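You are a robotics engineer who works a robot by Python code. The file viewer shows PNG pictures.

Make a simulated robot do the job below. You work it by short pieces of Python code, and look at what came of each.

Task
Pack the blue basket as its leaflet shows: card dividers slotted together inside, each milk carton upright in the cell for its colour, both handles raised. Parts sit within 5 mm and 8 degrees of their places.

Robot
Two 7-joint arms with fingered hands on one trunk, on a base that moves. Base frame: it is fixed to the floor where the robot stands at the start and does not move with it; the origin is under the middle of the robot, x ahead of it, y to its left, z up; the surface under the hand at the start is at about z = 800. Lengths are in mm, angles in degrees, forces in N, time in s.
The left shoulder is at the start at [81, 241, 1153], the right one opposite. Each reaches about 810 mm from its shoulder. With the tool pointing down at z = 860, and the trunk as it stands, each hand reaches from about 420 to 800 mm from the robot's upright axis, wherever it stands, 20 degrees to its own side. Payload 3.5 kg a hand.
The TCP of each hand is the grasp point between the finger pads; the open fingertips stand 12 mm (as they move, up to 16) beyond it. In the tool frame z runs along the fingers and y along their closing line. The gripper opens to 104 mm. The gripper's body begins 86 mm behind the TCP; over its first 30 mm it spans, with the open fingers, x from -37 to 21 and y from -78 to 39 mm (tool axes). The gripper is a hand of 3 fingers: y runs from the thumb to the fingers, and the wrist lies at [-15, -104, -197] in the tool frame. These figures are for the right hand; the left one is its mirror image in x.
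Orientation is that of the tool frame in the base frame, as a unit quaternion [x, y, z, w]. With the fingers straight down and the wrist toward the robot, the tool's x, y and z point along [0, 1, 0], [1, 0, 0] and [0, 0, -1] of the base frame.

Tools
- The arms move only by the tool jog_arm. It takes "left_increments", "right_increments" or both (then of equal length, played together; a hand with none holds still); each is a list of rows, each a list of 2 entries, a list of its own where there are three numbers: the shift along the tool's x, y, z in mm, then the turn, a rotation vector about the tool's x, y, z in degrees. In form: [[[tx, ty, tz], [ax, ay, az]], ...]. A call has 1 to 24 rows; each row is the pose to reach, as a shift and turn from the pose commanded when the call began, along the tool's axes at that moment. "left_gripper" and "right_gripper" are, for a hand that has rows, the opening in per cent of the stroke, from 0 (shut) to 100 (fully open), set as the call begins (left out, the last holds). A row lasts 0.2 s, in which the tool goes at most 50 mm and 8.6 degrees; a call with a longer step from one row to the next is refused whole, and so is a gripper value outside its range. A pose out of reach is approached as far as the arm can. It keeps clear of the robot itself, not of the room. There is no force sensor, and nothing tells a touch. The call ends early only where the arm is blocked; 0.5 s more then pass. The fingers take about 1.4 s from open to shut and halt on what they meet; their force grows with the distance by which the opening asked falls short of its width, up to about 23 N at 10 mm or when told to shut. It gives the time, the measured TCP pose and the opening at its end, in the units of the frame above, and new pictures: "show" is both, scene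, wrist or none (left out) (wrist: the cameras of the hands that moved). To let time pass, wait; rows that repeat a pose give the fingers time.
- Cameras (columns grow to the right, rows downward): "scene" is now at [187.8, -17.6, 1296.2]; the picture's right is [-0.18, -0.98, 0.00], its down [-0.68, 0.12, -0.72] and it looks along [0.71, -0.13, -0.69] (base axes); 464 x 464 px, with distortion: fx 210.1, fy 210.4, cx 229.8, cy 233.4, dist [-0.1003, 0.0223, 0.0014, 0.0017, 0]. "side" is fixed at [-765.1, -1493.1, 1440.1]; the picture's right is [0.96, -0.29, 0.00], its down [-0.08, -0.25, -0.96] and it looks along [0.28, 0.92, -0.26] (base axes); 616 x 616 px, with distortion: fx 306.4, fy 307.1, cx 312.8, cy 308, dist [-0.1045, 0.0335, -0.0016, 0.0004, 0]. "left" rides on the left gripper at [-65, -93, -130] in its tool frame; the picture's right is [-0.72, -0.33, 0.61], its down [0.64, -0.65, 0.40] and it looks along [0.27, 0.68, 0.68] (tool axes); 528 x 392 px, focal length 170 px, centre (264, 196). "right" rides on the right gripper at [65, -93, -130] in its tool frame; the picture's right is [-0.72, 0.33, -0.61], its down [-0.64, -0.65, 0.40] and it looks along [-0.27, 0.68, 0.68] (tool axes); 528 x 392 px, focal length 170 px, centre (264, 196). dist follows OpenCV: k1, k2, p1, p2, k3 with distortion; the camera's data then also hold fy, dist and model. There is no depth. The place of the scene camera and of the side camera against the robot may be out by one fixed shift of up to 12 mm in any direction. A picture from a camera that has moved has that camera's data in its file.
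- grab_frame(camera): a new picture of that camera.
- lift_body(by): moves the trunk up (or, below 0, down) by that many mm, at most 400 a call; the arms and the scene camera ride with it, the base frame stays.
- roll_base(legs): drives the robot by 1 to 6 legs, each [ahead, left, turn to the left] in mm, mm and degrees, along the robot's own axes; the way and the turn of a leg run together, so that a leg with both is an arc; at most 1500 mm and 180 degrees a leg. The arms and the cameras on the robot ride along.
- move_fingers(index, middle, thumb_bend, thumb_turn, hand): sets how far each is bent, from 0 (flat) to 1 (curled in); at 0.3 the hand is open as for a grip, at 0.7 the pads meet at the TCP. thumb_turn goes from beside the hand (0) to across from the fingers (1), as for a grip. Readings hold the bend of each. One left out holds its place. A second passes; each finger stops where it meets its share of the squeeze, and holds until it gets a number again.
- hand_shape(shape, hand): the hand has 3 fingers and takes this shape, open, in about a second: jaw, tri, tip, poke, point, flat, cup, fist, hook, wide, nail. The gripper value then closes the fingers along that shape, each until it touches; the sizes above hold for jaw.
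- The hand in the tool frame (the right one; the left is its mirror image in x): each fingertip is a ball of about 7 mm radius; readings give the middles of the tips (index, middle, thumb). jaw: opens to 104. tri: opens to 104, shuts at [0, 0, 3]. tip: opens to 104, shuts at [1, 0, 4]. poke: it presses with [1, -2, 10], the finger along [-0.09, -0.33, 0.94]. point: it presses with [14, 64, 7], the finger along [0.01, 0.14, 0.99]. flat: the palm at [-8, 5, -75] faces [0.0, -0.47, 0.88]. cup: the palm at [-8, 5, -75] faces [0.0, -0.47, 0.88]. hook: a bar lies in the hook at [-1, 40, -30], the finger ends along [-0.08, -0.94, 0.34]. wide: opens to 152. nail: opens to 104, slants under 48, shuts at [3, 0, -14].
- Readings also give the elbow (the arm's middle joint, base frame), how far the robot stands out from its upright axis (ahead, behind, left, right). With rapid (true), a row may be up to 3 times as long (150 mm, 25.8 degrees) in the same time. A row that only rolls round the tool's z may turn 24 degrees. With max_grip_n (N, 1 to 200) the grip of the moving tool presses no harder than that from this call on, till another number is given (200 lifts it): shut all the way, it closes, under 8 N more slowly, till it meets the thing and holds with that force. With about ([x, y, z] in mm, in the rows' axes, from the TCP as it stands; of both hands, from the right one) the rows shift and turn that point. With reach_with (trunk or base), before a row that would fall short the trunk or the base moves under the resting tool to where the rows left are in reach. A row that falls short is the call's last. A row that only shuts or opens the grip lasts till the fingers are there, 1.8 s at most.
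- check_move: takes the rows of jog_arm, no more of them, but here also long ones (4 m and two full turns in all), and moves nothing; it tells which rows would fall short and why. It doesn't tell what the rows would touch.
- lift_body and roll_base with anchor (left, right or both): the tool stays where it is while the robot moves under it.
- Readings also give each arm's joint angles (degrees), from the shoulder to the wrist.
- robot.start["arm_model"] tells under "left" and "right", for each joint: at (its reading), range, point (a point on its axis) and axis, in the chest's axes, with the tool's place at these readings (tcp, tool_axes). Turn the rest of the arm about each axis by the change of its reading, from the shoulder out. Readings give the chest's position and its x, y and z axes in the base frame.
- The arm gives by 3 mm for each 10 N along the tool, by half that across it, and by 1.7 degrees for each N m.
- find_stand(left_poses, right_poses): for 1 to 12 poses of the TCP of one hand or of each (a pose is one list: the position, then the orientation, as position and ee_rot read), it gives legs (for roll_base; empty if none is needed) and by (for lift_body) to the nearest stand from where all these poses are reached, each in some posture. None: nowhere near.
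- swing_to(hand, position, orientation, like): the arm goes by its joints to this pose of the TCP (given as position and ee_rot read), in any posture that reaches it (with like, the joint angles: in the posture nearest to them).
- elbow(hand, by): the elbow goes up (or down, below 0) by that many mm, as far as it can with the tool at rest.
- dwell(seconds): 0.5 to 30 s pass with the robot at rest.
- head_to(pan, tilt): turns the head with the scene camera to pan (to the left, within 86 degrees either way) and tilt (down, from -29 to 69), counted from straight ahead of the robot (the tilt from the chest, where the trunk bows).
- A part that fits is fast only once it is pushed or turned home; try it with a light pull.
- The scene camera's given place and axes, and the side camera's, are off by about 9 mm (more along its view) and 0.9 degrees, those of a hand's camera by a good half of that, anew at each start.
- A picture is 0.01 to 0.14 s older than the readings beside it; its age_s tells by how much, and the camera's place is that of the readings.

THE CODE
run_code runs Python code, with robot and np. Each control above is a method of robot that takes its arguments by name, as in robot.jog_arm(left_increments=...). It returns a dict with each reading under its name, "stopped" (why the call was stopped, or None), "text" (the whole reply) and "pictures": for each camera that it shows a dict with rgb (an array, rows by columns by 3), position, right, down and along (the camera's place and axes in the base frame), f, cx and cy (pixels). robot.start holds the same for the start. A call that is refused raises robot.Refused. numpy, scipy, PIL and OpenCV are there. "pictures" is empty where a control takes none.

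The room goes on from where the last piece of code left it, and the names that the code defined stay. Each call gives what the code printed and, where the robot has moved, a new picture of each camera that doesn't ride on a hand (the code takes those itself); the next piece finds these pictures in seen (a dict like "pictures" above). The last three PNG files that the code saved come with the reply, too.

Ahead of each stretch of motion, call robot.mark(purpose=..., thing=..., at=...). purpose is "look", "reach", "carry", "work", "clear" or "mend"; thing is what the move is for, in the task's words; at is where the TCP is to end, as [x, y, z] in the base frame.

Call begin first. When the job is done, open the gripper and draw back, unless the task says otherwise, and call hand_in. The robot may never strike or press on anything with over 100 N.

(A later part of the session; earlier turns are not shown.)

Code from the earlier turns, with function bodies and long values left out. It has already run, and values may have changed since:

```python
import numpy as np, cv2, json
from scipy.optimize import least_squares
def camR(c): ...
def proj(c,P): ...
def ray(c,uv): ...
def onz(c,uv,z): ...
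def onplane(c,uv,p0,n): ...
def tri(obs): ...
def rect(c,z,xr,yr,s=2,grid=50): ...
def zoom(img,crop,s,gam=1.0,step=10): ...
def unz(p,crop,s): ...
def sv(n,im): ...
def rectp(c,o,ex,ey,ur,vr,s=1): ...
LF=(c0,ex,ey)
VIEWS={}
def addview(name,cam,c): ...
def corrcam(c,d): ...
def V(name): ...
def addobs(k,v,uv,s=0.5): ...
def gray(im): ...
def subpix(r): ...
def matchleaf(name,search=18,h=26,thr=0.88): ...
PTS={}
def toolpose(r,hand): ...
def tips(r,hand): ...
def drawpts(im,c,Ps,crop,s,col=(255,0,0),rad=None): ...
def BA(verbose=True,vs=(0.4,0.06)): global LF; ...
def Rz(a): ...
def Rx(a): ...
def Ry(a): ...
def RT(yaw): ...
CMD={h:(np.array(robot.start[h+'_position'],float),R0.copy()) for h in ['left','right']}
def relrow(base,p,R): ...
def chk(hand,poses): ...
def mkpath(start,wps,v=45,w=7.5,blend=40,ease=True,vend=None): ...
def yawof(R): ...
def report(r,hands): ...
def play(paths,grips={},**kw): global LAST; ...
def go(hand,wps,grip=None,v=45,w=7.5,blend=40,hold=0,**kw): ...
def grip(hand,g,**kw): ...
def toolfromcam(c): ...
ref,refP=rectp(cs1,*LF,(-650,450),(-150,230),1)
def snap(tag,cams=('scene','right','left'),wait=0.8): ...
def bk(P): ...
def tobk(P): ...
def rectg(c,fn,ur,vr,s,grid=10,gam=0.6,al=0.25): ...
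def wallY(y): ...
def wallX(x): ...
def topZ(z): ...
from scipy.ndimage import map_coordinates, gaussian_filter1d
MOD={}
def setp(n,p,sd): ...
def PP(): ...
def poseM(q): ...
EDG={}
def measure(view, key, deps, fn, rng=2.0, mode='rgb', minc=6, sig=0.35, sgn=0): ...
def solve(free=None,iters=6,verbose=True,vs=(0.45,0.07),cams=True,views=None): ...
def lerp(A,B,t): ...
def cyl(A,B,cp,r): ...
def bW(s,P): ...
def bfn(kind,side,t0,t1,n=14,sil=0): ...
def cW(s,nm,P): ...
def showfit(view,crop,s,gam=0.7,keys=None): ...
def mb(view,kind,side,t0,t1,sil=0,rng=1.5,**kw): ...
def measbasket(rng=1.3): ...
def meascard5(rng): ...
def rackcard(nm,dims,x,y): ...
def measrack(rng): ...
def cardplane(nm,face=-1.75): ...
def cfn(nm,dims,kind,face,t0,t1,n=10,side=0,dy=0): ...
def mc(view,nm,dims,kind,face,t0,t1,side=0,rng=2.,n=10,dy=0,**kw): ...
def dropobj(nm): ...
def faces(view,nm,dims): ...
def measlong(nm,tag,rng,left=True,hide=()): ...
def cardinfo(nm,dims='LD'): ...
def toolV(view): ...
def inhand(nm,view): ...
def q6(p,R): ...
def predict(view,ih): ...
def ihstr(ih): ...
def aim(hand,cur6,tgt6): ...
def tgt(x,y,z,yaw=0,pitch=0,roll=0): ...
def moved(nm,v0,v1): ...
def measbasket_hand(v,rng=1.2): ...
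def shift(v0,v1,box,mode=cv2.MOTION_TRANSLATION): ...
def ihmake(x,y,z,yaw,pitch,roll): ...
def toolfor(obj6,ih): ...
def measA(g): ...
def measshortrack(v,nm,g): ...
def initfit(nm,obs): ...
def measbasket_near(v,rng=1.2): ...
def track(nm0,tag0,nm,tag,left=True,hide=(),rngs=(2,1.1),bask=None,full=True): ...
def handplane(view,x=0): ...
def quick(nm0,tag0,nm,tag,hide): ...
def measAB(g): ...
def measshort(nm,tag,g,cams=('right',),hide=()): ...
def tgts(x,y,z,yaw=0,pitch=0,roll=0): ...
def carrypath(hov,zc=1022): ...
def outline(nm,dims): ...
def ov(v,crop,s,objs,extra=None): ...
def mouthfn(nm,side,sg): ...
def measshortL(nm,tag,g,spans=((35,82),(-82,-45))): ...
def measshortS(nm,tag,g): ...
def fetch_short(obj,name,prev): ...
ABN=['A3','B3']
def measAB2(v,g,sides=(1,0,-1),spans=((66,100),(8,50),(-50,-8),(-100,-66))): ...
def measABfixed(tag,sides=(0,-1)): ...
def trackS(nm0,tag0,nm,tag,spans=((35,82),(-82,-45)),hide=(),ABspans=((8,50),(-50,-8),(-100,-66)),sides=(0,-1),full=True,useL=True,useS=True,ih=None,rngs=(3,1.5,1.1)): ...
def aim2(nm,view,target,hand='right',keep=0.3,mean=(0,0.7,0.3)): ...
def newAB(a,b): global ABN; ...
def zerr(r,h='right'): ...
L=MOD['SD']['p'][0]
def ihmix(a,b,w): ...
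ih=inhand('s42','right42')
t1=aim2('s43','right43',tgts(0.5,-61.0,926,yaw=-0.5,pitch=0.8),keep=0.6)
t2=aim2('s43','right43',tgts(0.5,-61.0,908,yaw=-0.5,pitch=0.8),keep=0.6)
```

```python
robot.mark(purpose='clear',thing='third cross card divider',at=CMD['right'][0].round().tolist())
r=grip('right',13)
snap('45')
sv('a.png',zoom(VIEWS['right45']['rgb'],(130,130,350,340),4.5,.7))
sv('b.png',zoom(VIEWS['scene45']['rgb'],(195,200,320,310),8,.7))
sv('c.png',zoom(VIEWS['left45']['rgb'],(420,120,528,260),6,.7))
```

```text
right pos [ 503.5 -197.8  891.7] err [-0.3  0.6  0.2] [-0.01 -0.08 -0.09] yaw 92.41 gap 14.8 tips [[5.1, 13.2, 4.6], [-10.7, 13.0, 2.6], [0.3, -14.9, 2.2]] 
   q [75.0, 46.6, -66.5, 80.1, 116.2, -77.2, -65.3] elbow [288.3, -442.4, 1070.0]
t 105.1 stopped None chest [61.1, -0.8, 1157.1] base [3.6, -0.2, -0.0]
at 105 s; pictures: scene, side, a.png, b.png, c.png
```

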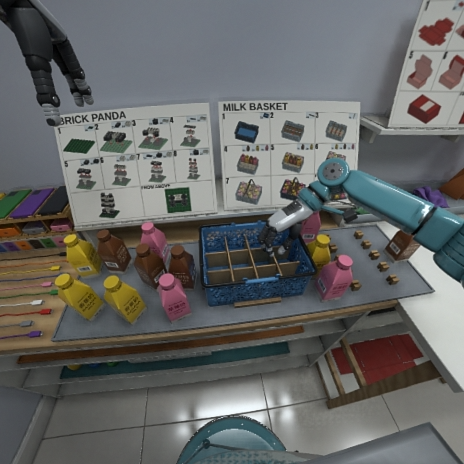

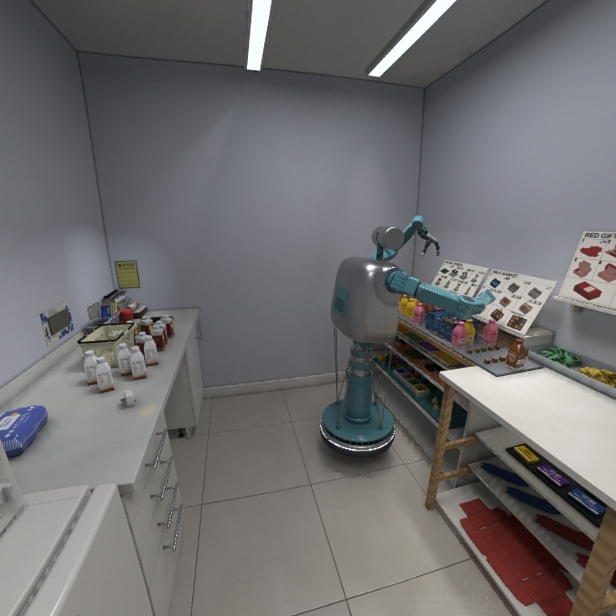

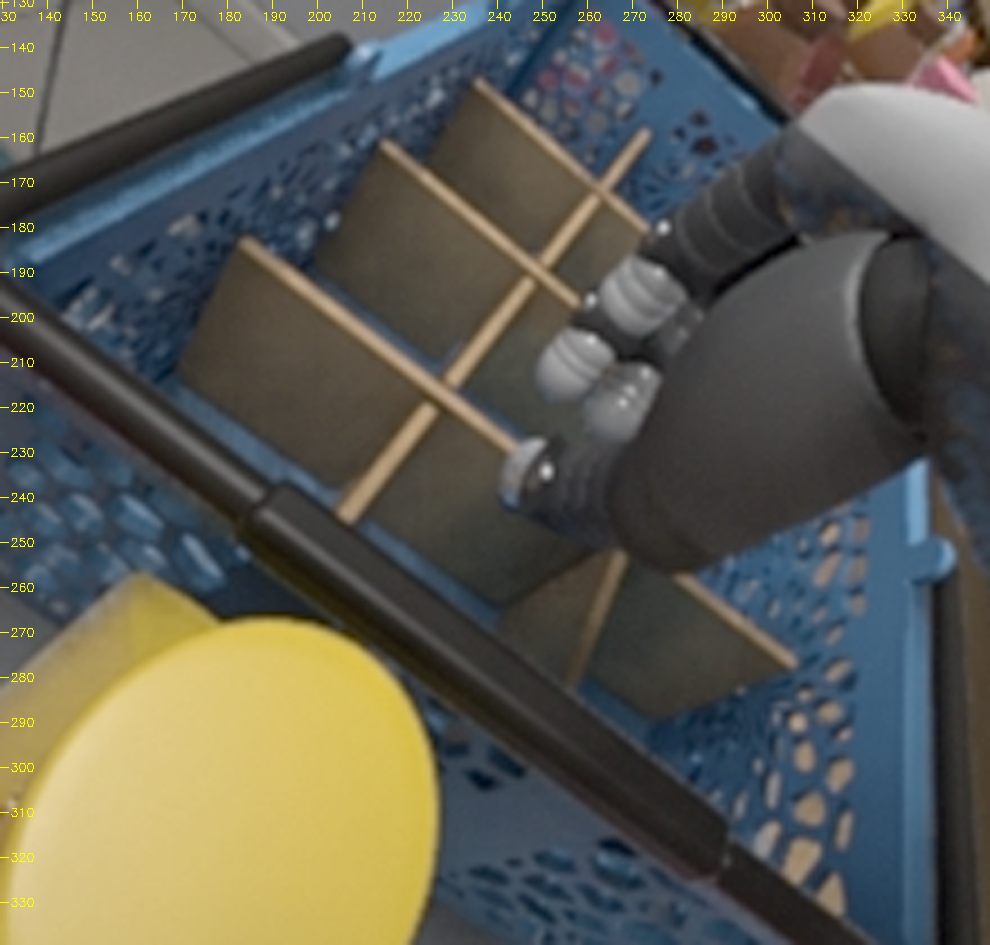

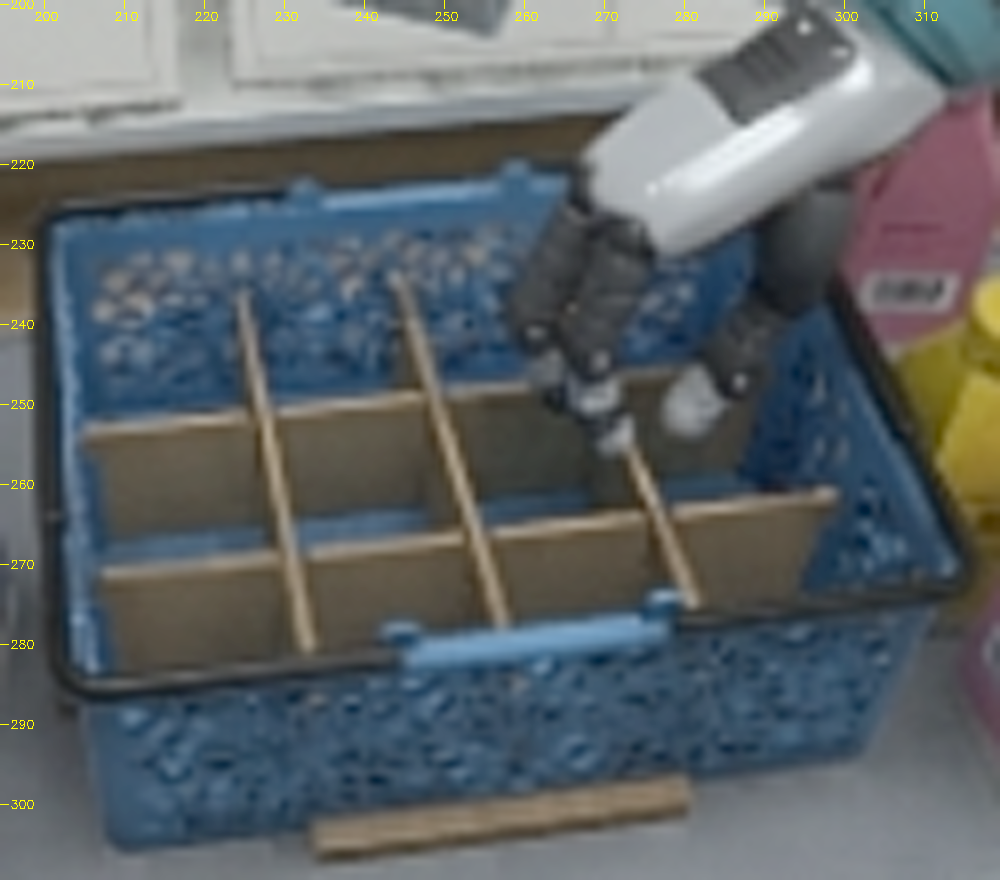

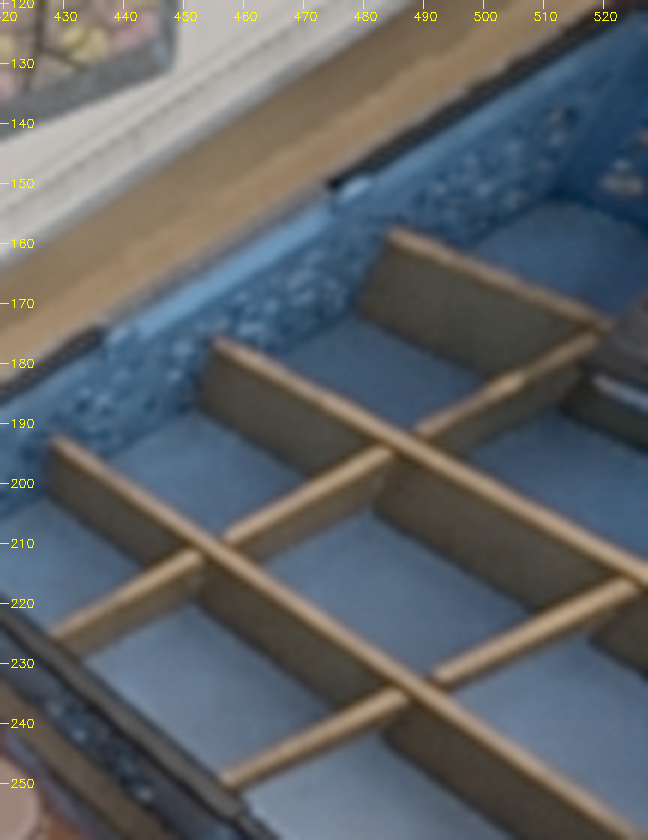

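```python
print(list(VIEWS.keys()))
print({k:PTS[k].round(1) for k in PTS if k[0] in 'YBP' and len(k)==2})
sv('a.png',zoom(VIEWS['right37']['rgb'],(0,0,300,260),3.4,.7))
sv('b.png',zoom(VIEWS['scene37']['rgb'],(50,215,205,330),6.5,.8))
sv('c.png',zoom(VIEWS['left37']['rgb'],(290,215,490,365),5.2,.7))
```

```text
['scene0', 'right0', 'left0', 'side0', 'scene1', 'right1', 'side1', 'scene2', 'right2', 'right3', 'scene4', 'right4', 'left4', 'side4', 'scene5', 'right5', 'left5', 'side5', 'scene6', 'right6', 'left6', 'scene7', 'right7', 'left7', 'scene8', 'right8', 'left8', 'scene9', 'right9', 'left9', 'scene10', 'right10', 'left10', 'scene11', 'right11', 'left11', 'scene12', 'right12', 'left12', 'right13', 'scene14', 'right14', 'left14', 'right15', 'scene16', 'right16', 'left16', 'scene17', 'right17', 'left17', 'scene18', 'right18', 'left18', 'scene19', 'right19', 'left19', 'right20', 'scene20', 'left20', 'right21', 'scene21', 'left21', 'right22', 'scene23', 'right23', 'left23', 'scene24', 'right24', 'left24', 'scene25', 'right25', 'left25', 'scene26', 'right26', 'left26', 'scene27', 'right27', 'left27', 'scene28', 'right28', 'left28', 'scene29', 'right29', 'left29', 'scene30', 'right30', 'left30', 'scene31', 'right31', 'left31', 'scene32', 'right32', 'left32', 'scene33', 'right33', 'left33', 'scene34', 'right34', 'left34', 'scene35', 'right35', 'left35', 'scene36', 'right36', 'left36', 'scene37', 'right37', 'left37', 'scene38', 'right38', 'left38', 'scene39', 'right39', 'left39', 'scene40', 'right40', 'left40', 'scene41', 'right41', 'left41', 'scene42', 'right42', 'left42', 'scene43', 'right43', 'left43', 'scene44', 'right44', 'left44', 'scene45', 'right45', 'left45']
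{'Y1': array([592.4, 313.6, 946. ]), 'B1': array([595.6, 229.9, 945.9]), 'P1': array([603.1, 118.3, 946. ]), 'B2': array([525.9, 122.7, 945.9]), 'B3': array([507.2,  42. , 945.9]), 'Y2': array([467. , 286.4, 946. ]), 'Y3': array([444.4, 177.4, 946. ]), 'P2': array([430.4,  64.2, 946. ]), 'P3': array([ 598.3, -338.1,  946. ]), 'Y4': array([ 476.1, -300.4,  946. ]), 'P4': array([ 407.4, -317.1,  946. ]), 'B4': array([ 477.1, -601. ,  946. ])}
at 105 s; pictures: a.png, b.png, c.png
```

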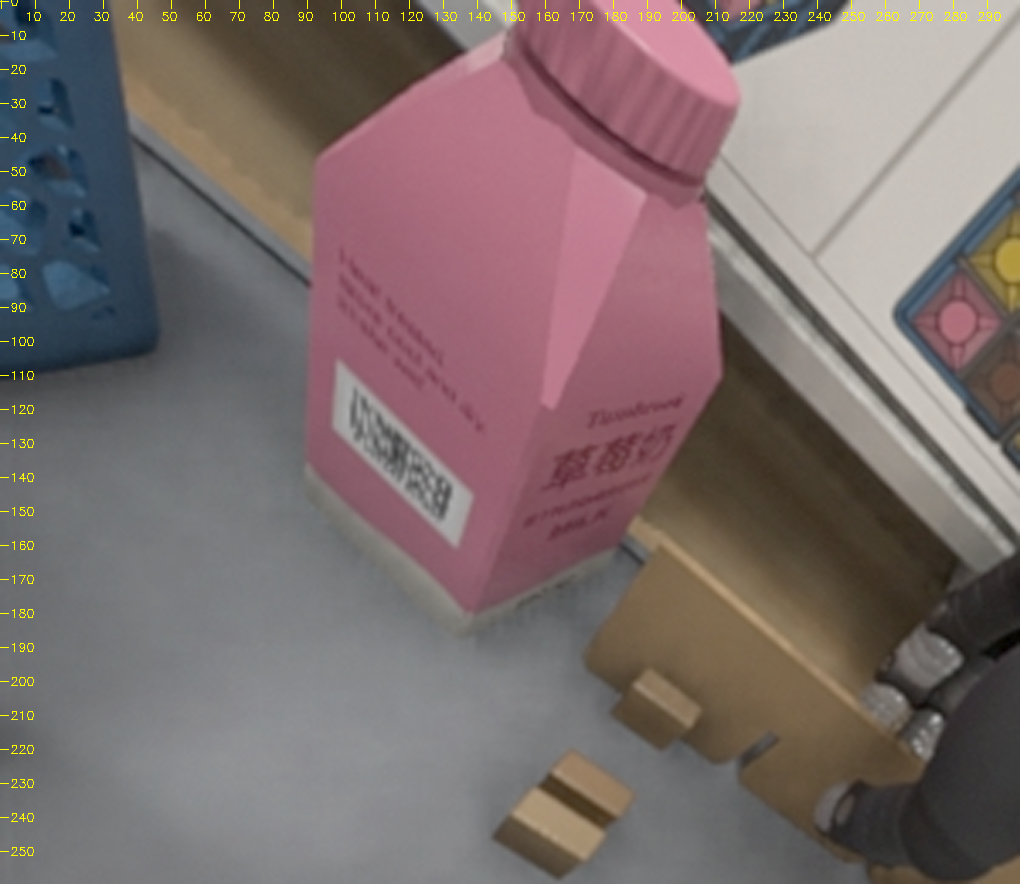

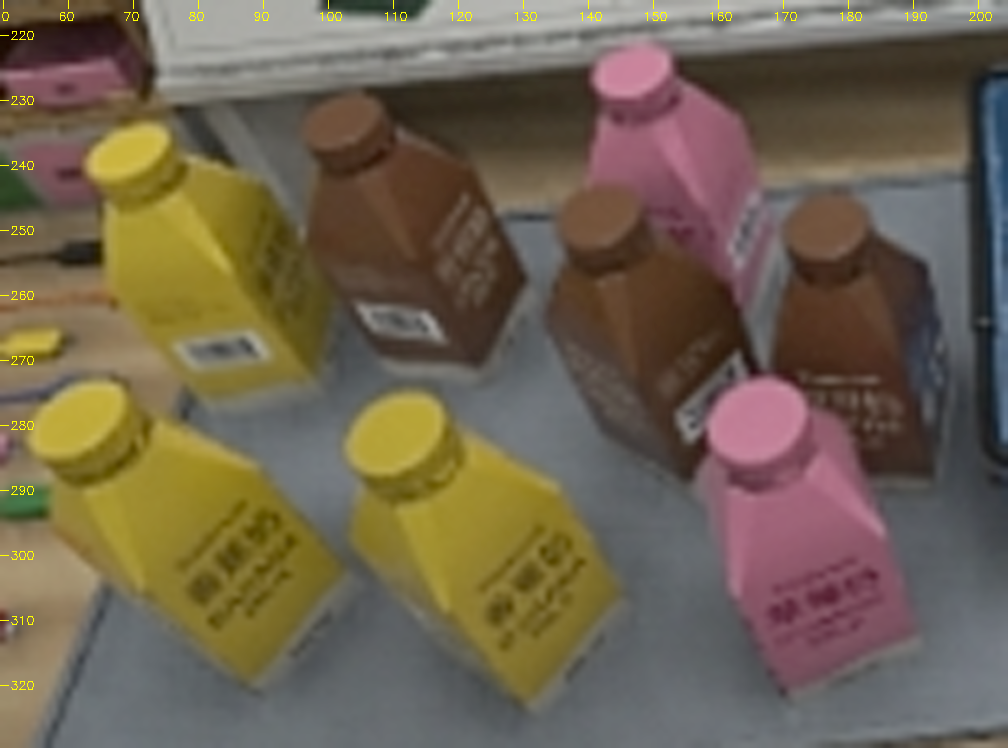

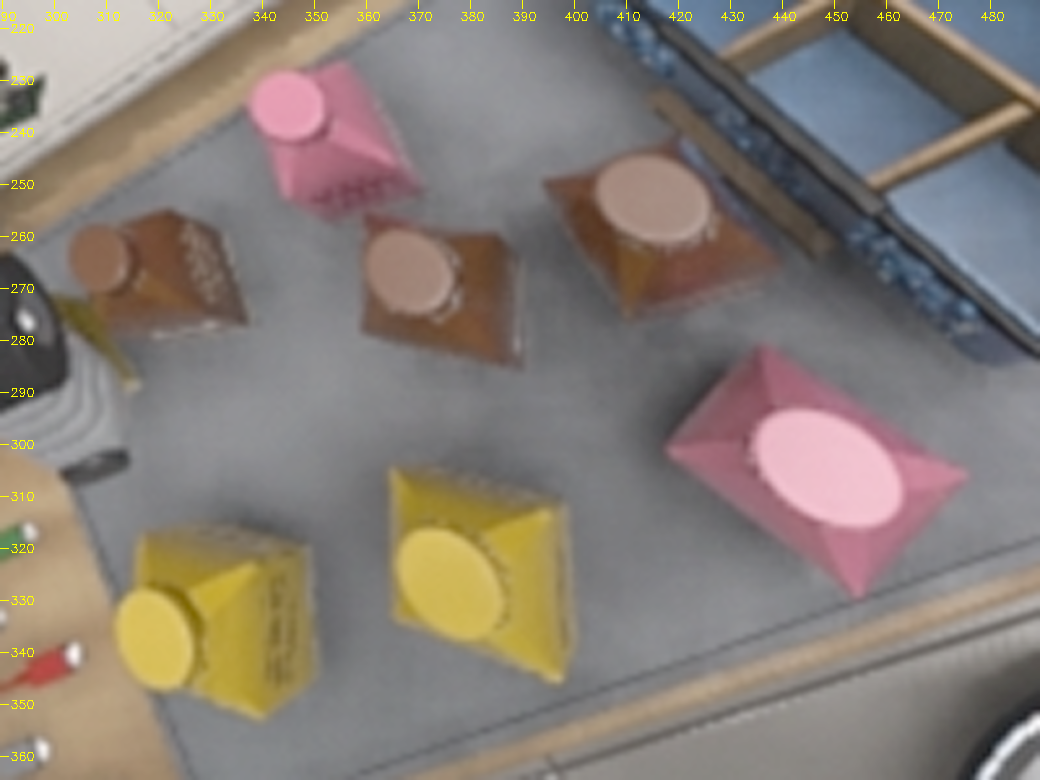

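```python
print(MOD['LD']['p'],MOD['bd']['p'])
c=V('right37')
def f(q):
    x,y,yaw,h,zs,zb,zn,a,b=q
    R=Rz(yaw); 
    P=np.array([[-h,h,zs],[-h,-h,zs],[h,-h,zs],[-h,h,zb],[-h,-h,zb],[h,-h,zb],[-a,-b,zn],[-b,-a,zn]])@R.T+[x,y,0]
    uv=np.array([(91.8,46.5),(161,120.5),(212,110),(89.7,137),(138.5,180.5),(182,160.5),(169,43.5),(189,56)])
    return np.r_[(proj(c,P)-uv).ravel(),(x-598.3)/1,(y+338.1)/1]
s=least_squares(f,[598,-338,0,25,890,813,925,15,7]); print(s.x.round(2),f(s.x).round(1))
o,e1,e2=LF
best=[]
for v in VIEWS:
    if v.startswith('right'):
        cc=V(v); P=PTS['L10'] if 'L10' in PTS else o
        best.append((np.linalg.norm(cc['position']-P),v))
print(sorted(best)[:5], LF, ref.shape)
sv('a.png',cv2.resize(ref,None,fx=2,fy=2,interpolation=cv2.INTER_CUBIC))
```

```text
[121.29639778  60.13189637   1.74367761  59.02133968] [119.43043083  87.85748729 816.53666053 127.17548245  95.82537366 913.4557703  912.21060332   3.5328914  910.         121.          89.        ]
[ 599.47 -340.44  -11.27   25.36  897.02  823.09  928.26   12.26    5.04] [-0.1  0.7  0.7 -0.5 -0.2 -0.4 -0.8 -1.3 -0.7  0.8 -1.1  0.1  0.2 -0.3 -0.3  0.4  1.2 -2.3]
[(np.float64(307.2477315840056), 'right12'), (np.float64(308.06746410939087), 'right11'), (np.float64(314.0060399381329), 'right10'), (np.float64(314.452823276067), 'right13'), (np.float64(318.11437322856204), 'right8')] (array([ 745.49874537, -125.94512   , 1064.69351744]), array([-0.06320918, -0.9980003 ,  0.        ]), array([-0.49845514,  0.03157007, -0.86634047])) (380, 1100, 3)
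at 105 s; pictures: none, as the robot has not moved
```

```python
o,e1,e2=LF
im,_=rectp(V('right12'),o,e1,e2,(-45,270),(-60,175),3.3); sv('a.png',(255*(im/255.)**.7).astype(np.uint8))
im,_=rectp(V('right37'),o,e1,e2,(100,270),(20,175),6); sv('b.png',(255*(im/255.)**.7).astype(np.uint8))
```

```text
at 105 s; pictures: a.png, b.png
```

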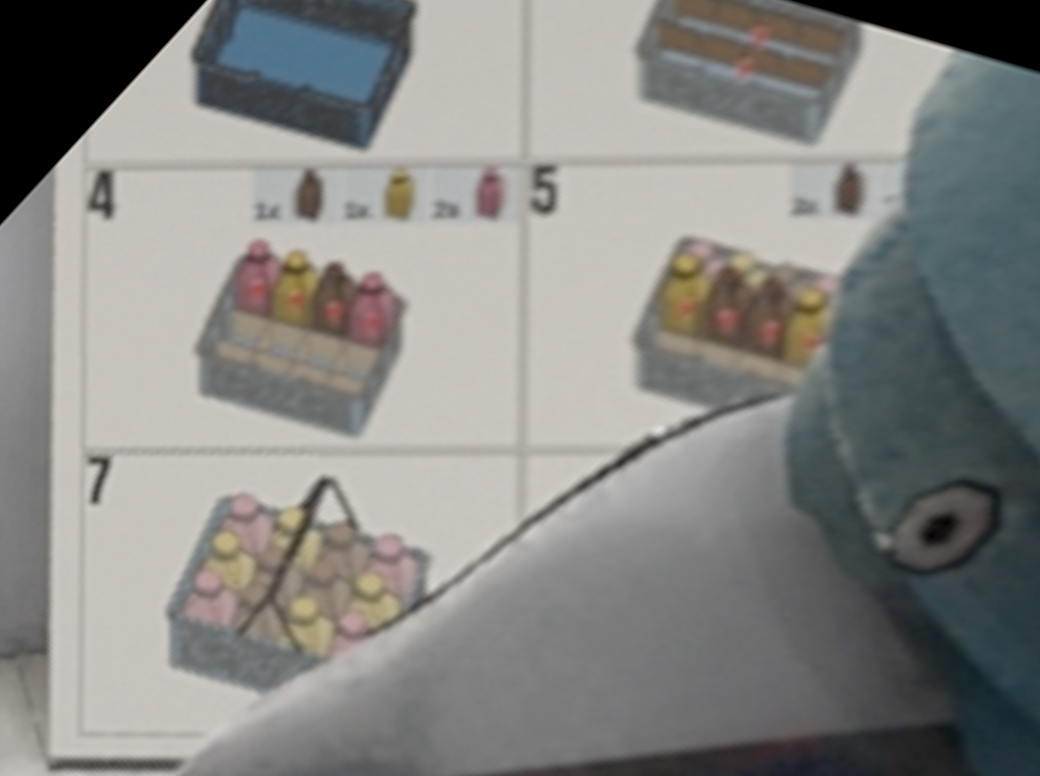

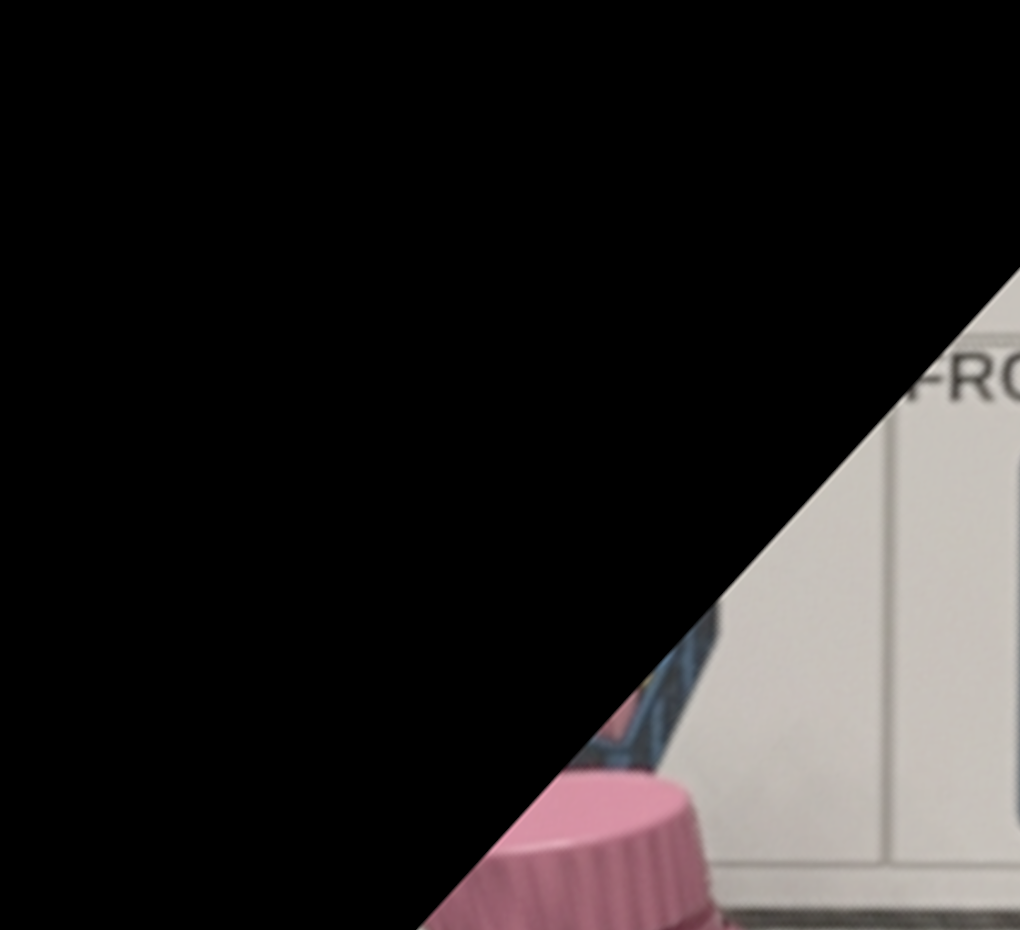

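```python
from scipy.spatial import ConvexHull
# dims: h,bev,ds,db,dn,a,b,rc,dc
setp('CD',[25.6,1.2,50,125,18,12.5,5,15.5,13],[2,.6,4,6,3,2,2,2,1])
CH=139.0
def octa(a,b): return np.array([[a,-b],[a,b],[b,a],[-b,a],[-a,b],[-a,-b],[-b,-a],[b,-a]],float)
def cverts(D):
    h,bev,ds,db,dn,a,b,rc,dc=D; o=octa(h,h-bev)
    return np.r_[np.c_[o,np.full(8,-db)],np.c_[o,np.full(8,-ds)],np.c_[octa(a,b),np.full(8,-dn)]]
CF=[[i,(i+1)%8,8+(i+1)%8,8+i] for i in range(8)]+[[8+i,8+(i+1)%8,16+(i+1)%8,16+i] for i in range(8)]+[list(range(7,-1,-1)),list(range(16,24))]
CE={}
for fi,f_ in enumerate(CF):
    for i in range(len(f_)): CE.setdefault(tuple(sorted((f_[i],f_[(i+1)%len(f_)]))),[]).append(fi)
def hulls(q,D):
    p,R=poseM(q); Vv=cverts(D); Vv[:8,2]=-CH; t=np.linspace(0,2*np.pi,12,endpoint=False)
    cap=np.r_[np.c_[D[7]*np.cos(t),D[7]*np.sin(t),0*t],np.c_[D[7]*np.cos(t),D[7]*np.sin(t),0*t-D[4]]]
    return [np.unique(ConvexHull(X@R.T+p).equations.round(5),axis=0) for X in (Vv,cap)]
def hit(eq,cp,P,grow=0.):
    d=P-cp; num=-(eq[:,:3]@cp+eq[:,3]-grow); den=d@eq[:,:3].T
    with np.errstate(divide='ignore',invalid='ignore'): t=num/den
    t0=np.where(den<0,t,-1e9).max(1); t1=np.where(den>0,t,1e9).min(1)
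    return (t0<t1)&(t0<0.995)&(t1>0)
def boxhull(c,hs): 
    return np.unique(ConvexHull(bk(np.array([[c[0]+i*hs[0],c[1]+j*hs[1],c[2]+k*hs[2]] for i in(1,-1) for j in(1,-1) for k in(1,-1)]))).equations.round(5),axis=0)
def baskethulls():
    return [boxhull([s*93,0,861],[6,131,55]) for s in(1,-1)]+[boxhull([0,s*126.5-1,861],[99,5,55]) for s in(1,-1)]
def gridhulls():
    return [boxhull([.6+s*29.5,-2,843],[1.75,121,30]) for s in(1,-1)]+[boxhull([.6,-2+s*59,843],[87,1.75,30]) for s in(1,0,-1)]
def colcls(rgb):
    r,g,b=np.moveaxis(rgb+1.,-1,0)
    return {'P':(r>1.22*g)&(b>0.97*g)&(r>b*1.08),'Y':(r>1.7*b)&(g>1.5*b)&(r<1.45*g),'B':(r>1.24*g)&(g>1.0*b)&(r>1.45*b)}
def samp(view,uv):
    from scipy.ndimage import spline_filter
    if 'spl' not in VIEWS[view]: VIEWS[view]['spl']=[spline_filter(VIEWS[view]['rgb'][...,k].astype(float),3) for k in range(3)]
    return np.stack([map_coordinates(VIEWS[view]['spl'][k],[uv[...,1],uv[...,0]],order=3,prefilter=False,mode='nearest') for k in range(3)],-1)
def meascart(view,nm,col,rng=2.,occ=(),step=6,cap=True,mask=None,sig=.35,bottom=True):
    c=V(view); cp=np.array(c['position']); q=MOD[nm]['p']; D=MOD['CD']['p']; p,R=poseM(q); cl=R.T@(cp-p); Vv=cverts(D)
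    fr=[]
    for f_ in CF:
        n=np.cross(Vv[f_[2]]-Vv[f_[0]],Vv[f_[3]]-Vv[f_[1]]); fr.append(n@(cl-Vv[f_[0]])>0)
    I=[];T=[]
    for (i,j),(f1,f2) in CE.items():
        if fr[f1]!=fr[f2] and not(i>=16) and (bottom or j>=8):
            l=np.linalg.norm(Vv[i]-Vv[j])
            if l<10: continue
            for t in np.arange(4,l-3,step)/l: I.append((i,j)); T.append(t)
    I=np.array(I); T=np.array(T)[:,None]
    th=np.linspace(0,2*np.pi,20,endpoint=False); th=th[(np.cos(th)*cl[0]+np.sin(th)*cl[1]<D[7]-1)] if (cap and cl[2]>0) else th[:0]
    nside=2 if cap and np.hypot(*cl[:2])>3*D[7] else 0
    def loc(s,cp):
        D=s['CD']; Vv=cverts(D); A=Vv[I[:,0]]*(1-T)+Vv[I[:,1]]*T; B=A+(Vv[I[:,1]]-Vv[I[:,0]])*.01
        A=[A,np.c_[D[7]*np.cos(th),D[7]*np.sin(th),0*th-.3]]; B=[B,np.c_[D[7]*np.cos(th+.01),D[7]*np.sin(th+.01),0*th-.3]]
        p,R=poseM(s[nm])
        if nside:
            cl=R.T@(cp-p); a0=np.arctan2(cl[1],cl[0]); da=np.arccos(D[7]/np.hypot(*cl[:2]))
            for a in (a0+da,a0-da):
                for z in(-4,-8): A.append([[D[7]*np.cos(a),D[7]*np.sin(a),z]]); B.append([[D[7]*np.cos(a),D[7]*np.sin(a),z-.1]])
        return np.concatenate(A)@R.T+p,np.concatenate(B)@R.T+p
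    A,B=loc(PP(),cp); nb=len(I); iscap=np.arange(len(A))>=nb
    a=proj(c,A); t=proj(c,B)-a; t/=np.linalg.norm(t,axis=1)[:,None]; n=np.stack([-t[:,1],t[:,0]],1)
    cen=np.where(iscap[:,None],proj(c,p+R@[0,0,-4.]),proj(c,p+R@[0,0,-70.])); n*=np.sign(((a-cen)*n).sum(1))[:,None]
    H,W=c['rgb'].shape[:2]; ok=(a[:,0]>4)&(a[:,0]<W-5)&(a[:,1]>4)&(a[:,1]<H-5)
    ok&=~(hit(hulls(q,D)[1],cp,A,2.)&~iscap)
    for eq in occ: ok&=~hit(eq,cp,A,1.5)
    if mask is not None: ok&=~mask[np.clip(a[:,1].round().astype(int),0,H-1),np.clip(a[:,0].round().astype(int),0,W-1)]
    ds=np.arange(-rng-2.5,rng+2.51,0.125); ts=np.array([-1.,0,1.])
    pr=samp(view,a[:,None,None,:]+ds[None,:,None,None]*n[:,None,None,:]+ts[None,None,:,None]*t[:,None,None,:]).mean(2)
    d=gaussian_filter1d(pr,4,axis=1,order=1)*8; g=np.linalg.norm(d,axis=2)/np.sqrt(3); cls=colcls(pr)[col]
    off=np.zeros(len(a)); idx=np.where(np.abs(ds)<=rng)[0]
    for i in range(len(a)):
        if not ok[i]: continue
        gi=g[i]; pk=[j for j in idx if gi[j]>=gi[j-1] and gi[j]>gi[j+1] and gi[j]>5 and cls[i,j-12] and (iscap[i] or not cls[i,j+14] or gi[j]>12)]
        if not pk: ok[i]=False; continue
        j=max(pk,key=lambda j:gi[j]*(2 if not cls[i,j+14] else 1)/(1+(ds[j]/rng)**2)); den=gi[j-1]-2*gi[j]+gi[j+1]
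        off[i]=ds[j]+(0.125*(gi[j-1]-gi[j+1])/(2*den) if den<0 else 0)
    key=(view,(nm,'c'))
    if ok.sum()>=2: EDG[key]=dict(fn=loc,deps=[nm,'CD'],ok=ok,q=(a+n*off[:,None])[ok],n=n[ok],s=sig*max(1,np.sqrt(ok.sum()/20)))
    else: EDG.pop(key,None)
    return ok.sum()
def cwire(im,view,q,crop,s,col=(255,255,255)):
    c=V(view); p,R=poseM(q); D=MOD['CD']['p']; Vv=cverts(D); cl=R.T@(c['position']-p)
    fr=[np.cross(Vv[f_[2]]-Vv[f_[0]],Vv[f_[3]]-Vv[f_[1]])@(cl-Vv[f_[0]])>0 for f_ in CF]
    px=lambda P:((proj(c,P@R.T+p)-crop[:2]+.5)*s-.5).round().astype(np.int32)
    for (i,j),(f1,f2) in CE.items():
        if fr[f1] or fr[f2]: cv2.polylines(im,[px(np.linspace(Vv[i],Vv[j],5))],False,col,1)
    t=np.linspace(0,2*np.pi,30); cv2.polylines(im,[px(np.c_[D[7]*np.cos(t),D[7]*np.sin(t),0*t])],False,col,1)
    return im
CN=['Y1','B1','P1','B2','B3','Y2','Y3','P2','P3','Y4','P4','B4']
for k in CN: setp('k'+k,np.r_[PTS[k][:2],946,0,0,0],[4,4,1.5,30,.03,.03])
# top-down rectified pictures at shoulder height for first yaw guesses
sv('a.png',rectg(V('left37'),lambda U,W:np.stack([W,U,np.full_like(U,896)],-1),(360,-10),(660,380),2.6,grid=20))
sv('b.png',rectg(V('right0'),lambda U,W:np.stack([W,U,np.full_like(U,896)],-1),(-240,-660),(660,350),2.3,grid=20))
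sv('c.png',zoom(VIEWS['scene36']['rgb'],(290,190,440,310),6.5,.8))
```

```text
at 105 s; pictures: a.png, b.png, c.png
```

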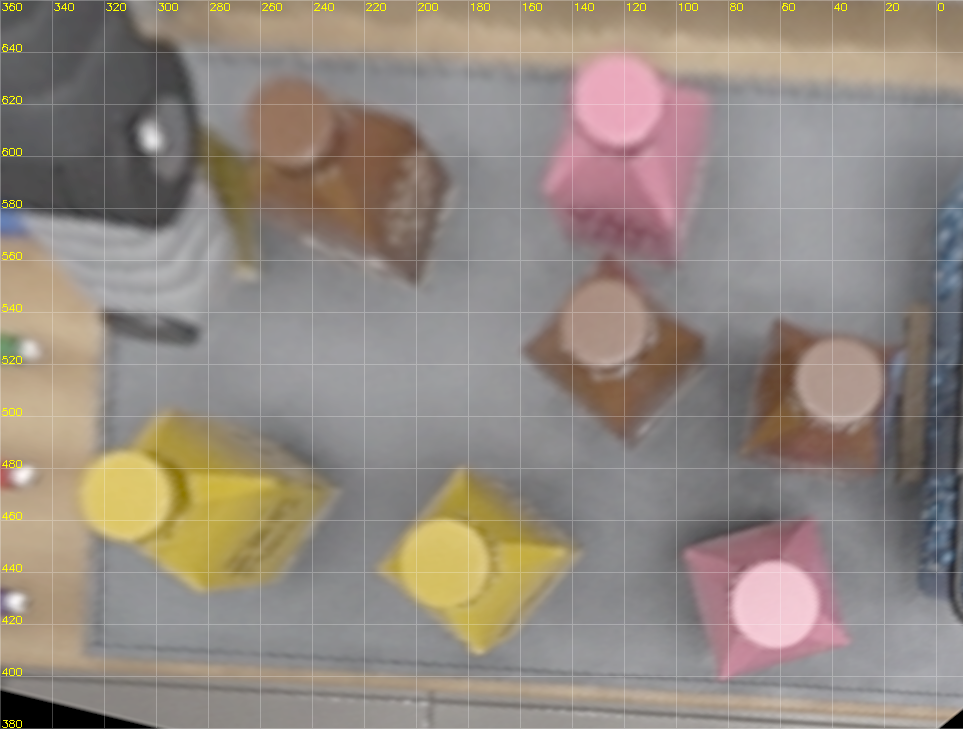

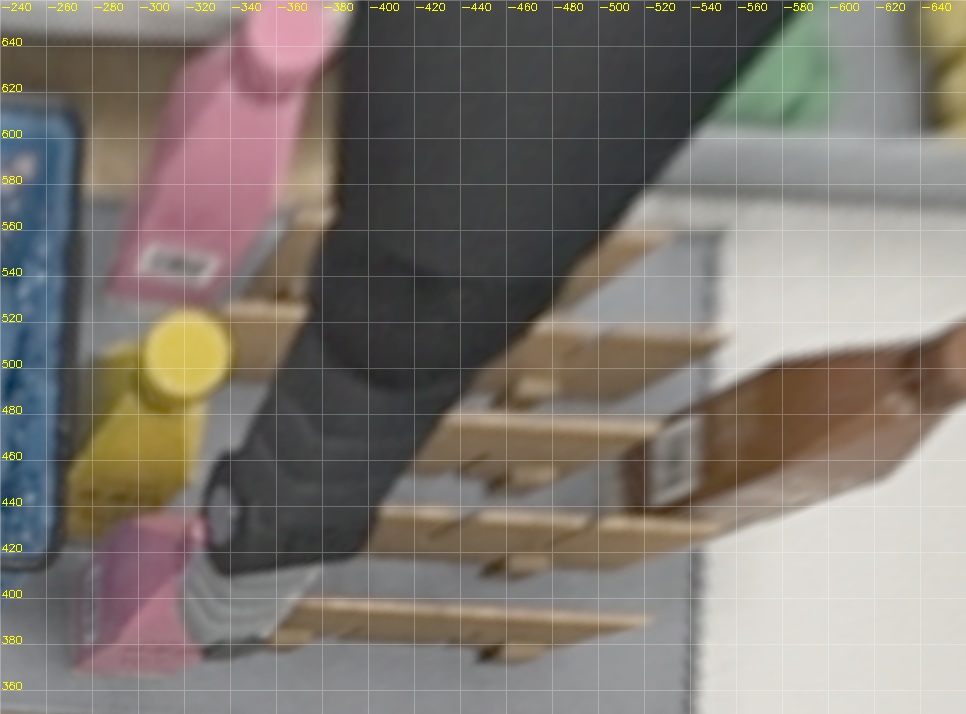

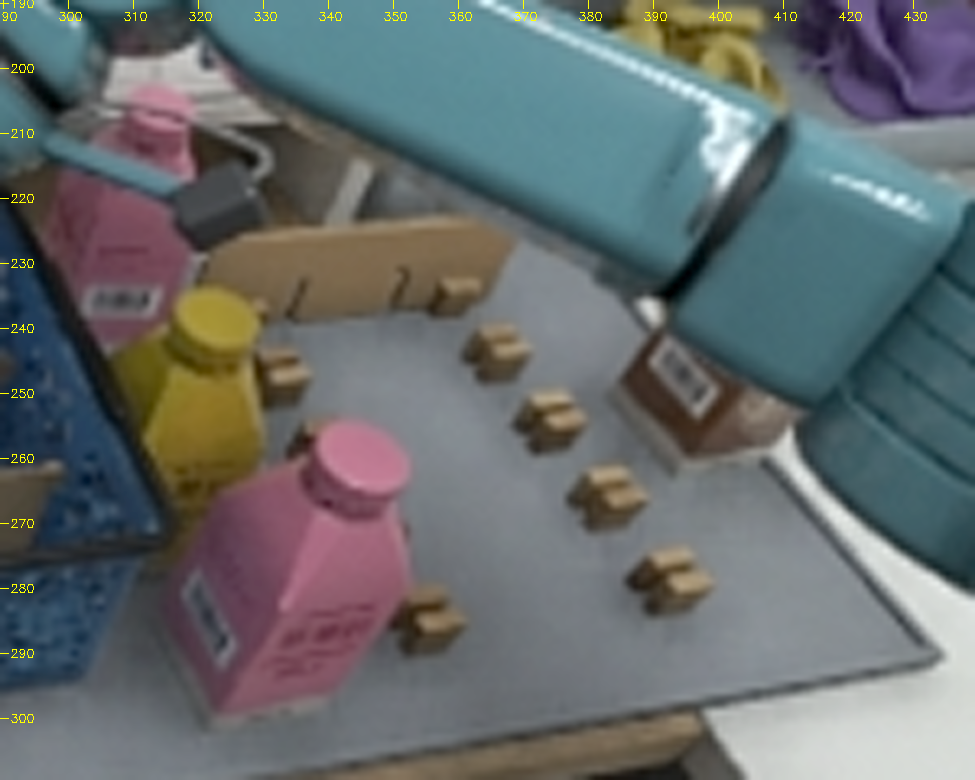

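```python
STATE={k:'k'+k for k in CN}
def occs(k,grid=False):
    o=baskethulls()+(gridhulls() if grid else [])
    for j,nm in STATE.items():
        if j!=k and nm: o+=hulls(MOD[nm]['p'],MOD['CD']['p'])
    return o
y0=dict(Y1=15,B1=-25,P1=-15,B2=48,B3=-10,Y2=52,Y3=50,P2=15,P3=-11,Y4=-10,P4=0,B4=0)
for k in CN: MOD['k'+k]['p'][3]=y0[k]
CV={k:['scene0','scene37','left37','left0'] for k in CN[:8]}
CV['Y1']=['scene0','scene37']
CV.update(P3=['scene0','scene37','right0','right37'],Y4=['scene0','scene37','right0','right38','right41'],P4=['scene0','scene37','scene38','right38'],B4=['scene0','scene38','right0'])
for k in CN:
    nm='k'+k; oc=occs(k); sc=[]
    for yw in np.arange(-45,45,5):
        MOD[nm]['p'][3]=yw; s=0
        for v in CV[k][:4]:
            meascart(v,nm,k[0],2.5,oc,cap=False,step=9); e=EDG.get((v,(nm,'c')))
            if e:
                c=V(v); px=((proj(c,e['fn'](PP(),c['position'])[0][e['ok']])-e['q'])*e['n']).sum(1); s+=(1/(1+(px/.8)**2)).sum()
        sc.append(s)
    yw=np.arange(-45,45,5)[np.argmax(sc)]; MOD[nm]['p'][3]=MOD[nm]['p0'][3]=yw; print(k,yw,np.round(sc).astype(int))
```

```text
Y1 -5 [13 12 14 17 23 29 31 34 34 32 30 33 27 20 15 12 10 11]
B1 -20 [21 33 49 53 50 53 52 50 52 47 42 34 26 23 24 23 20 21]
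P1 -15 [27 29 36 42 50 58 66 63 43 32 25 23 22 21 20 19 19 22]
B2 -40 [45 48 42 39 31 30 27 22 17 13 11 14 13 14 14 17 18 24]
B3 -10 [10  8 10 11 14 19 24 29 26 23 19 14 15 13 10  8 10 10]
Y2 -35 [45 61 76 69 54 42 32 22 16 16 14 15 16 18 23 34 37 40]
Y3 -40 [58 72 63 46 30 25 22 19 16 15 16 19 18 14 17 21 23 38]
P2 15 [16 15 14  9 12 16 18 17 20 28 38 61 91 85 56 37 28 19]
P3 -15 [23 25 27 31 34 37 42 37 32 35 31 32 30 38 36 32 30 24]
Y4 -10 [15 15 12 12 14 16 19 20 17 18 20 16 16 15 12 14 13 16]
P4 0 [17 18 18 25 31 39 41 45 47 50 42 37 27 17 19 22 20 18]
B4 -15 [21 25 28 30 34 38 39 38 37 30 24 21 21 20 22 19 21 18]
at 105 s; pictures: none, as the robot has not moved
```

```python
MOD['kY1']['p'][3]=-5;MOD['kP3']['p'][3]=-11; MOD['kP4']['p'][3]=-5
KN=['k'+k for k in CN]
for g_ in (3,2.5,2,1.5):
    for k in CN:
        oc=occs(k)
        for v in CV[k]: meascart(v,'k'+k,k[0],g_*(2 if v in('right37','right38','right41') else 1),oc)
    R_=solve(free=KN+['CD'],cams=False,verbose=0,iters=4)
for k in KN+['CD']: print(k,MOD[k]['p'].round(2),MOD[k]['post'].round(2))
def cshow(v,crop,s,names=None,gam=.75,wire=True):
    names=names or [n for n in STATE.values() if n]
    im=showfit(v,crop,s,gam,keys=names)
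    if wire:
        for n in names:
            uv=proj(V(v),MOD[n]['p'][:3])
            if abs(uv).max()<900: cwire(im,v,MOD[n]['p'],np.array(crop),s)
    return im
sv('a.png',cshow('scene37',(50,215,205,330),6.5))
sv('b.png',cshow('left37',(290,215,490,365),5.2))
sv('c.png',cshow('right37',(50,0,260,210),4.5,['kP3']))
```

```text
kY1 [595.12 315.69 946.34   1.84  -0.    -0.  ] [1.14 0.94 1.07 0.56 0.03 0.03]
kB1 [598.36 232.88 943.88 -23.14  -0.     0.  ] [0.51 0.36 0.71 0.57 0.03 0.03]
kP1 [604.05 118.54 945.79 -13.83  -0.    -0.  ] [0.43 0.17 0.59 0.42 0.03 0.03]
kB2 [526.36 123.01 946.34 -43.03  -0.01   0.  ] [0.31 0.18 0.57 0.32 0.03 0.03]
kB3 [505.48  41.4  947.44 -10.27  -0.    -0.01] [0.26 0.13 0.54 0.34 0.03 0.03]
kY2 [467.94 288.88 944.74 -33.86  -0.     0.  ] [0.14 0.23 0.45 0.31 0.03 0.03]
kY3 [444.65 178.74 945.2  -37.66   0.     0.  ] [0.11 0.17 0.47 0.27 0.03 0.03]
kP2 [430.88  64.43 945.3   17.11  -0.    -0.  ] [0.14 0.13 0.53 0.29 0.03 0.03]
kP3 [ 600.05 -340.16  946.63  -11.8     0.     -0.  ] [0.15 0.09 0.2  0.35 0.03 0.03]
kY4 [ 477.33 -300.6   946.83   -5.65   -0.01   -0.  ] [0.09 0.07 0.26 0.27 0.03 0.03]
kP4 [ 407.19 -317.22  947.48   -2.45   -0.01    0.01] [0.11 0.1  0.38 0.19 0.03 0.03]
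kB4 [ 477.9  -601.46  945.99   -1.2    -0.      0.  ] [0.7  1.29 0.9  0.55 0.03 0.03]
CD [ 25.42  -0.01  48.73 122.6   15.68  16.07   5.05  15.07  13.  ] [0.05 0.07 0.34 0.3  2.14 0.71 1.36 0.07 1.  ]
at 105 s; pictures: a.png, b.png, c.png
```

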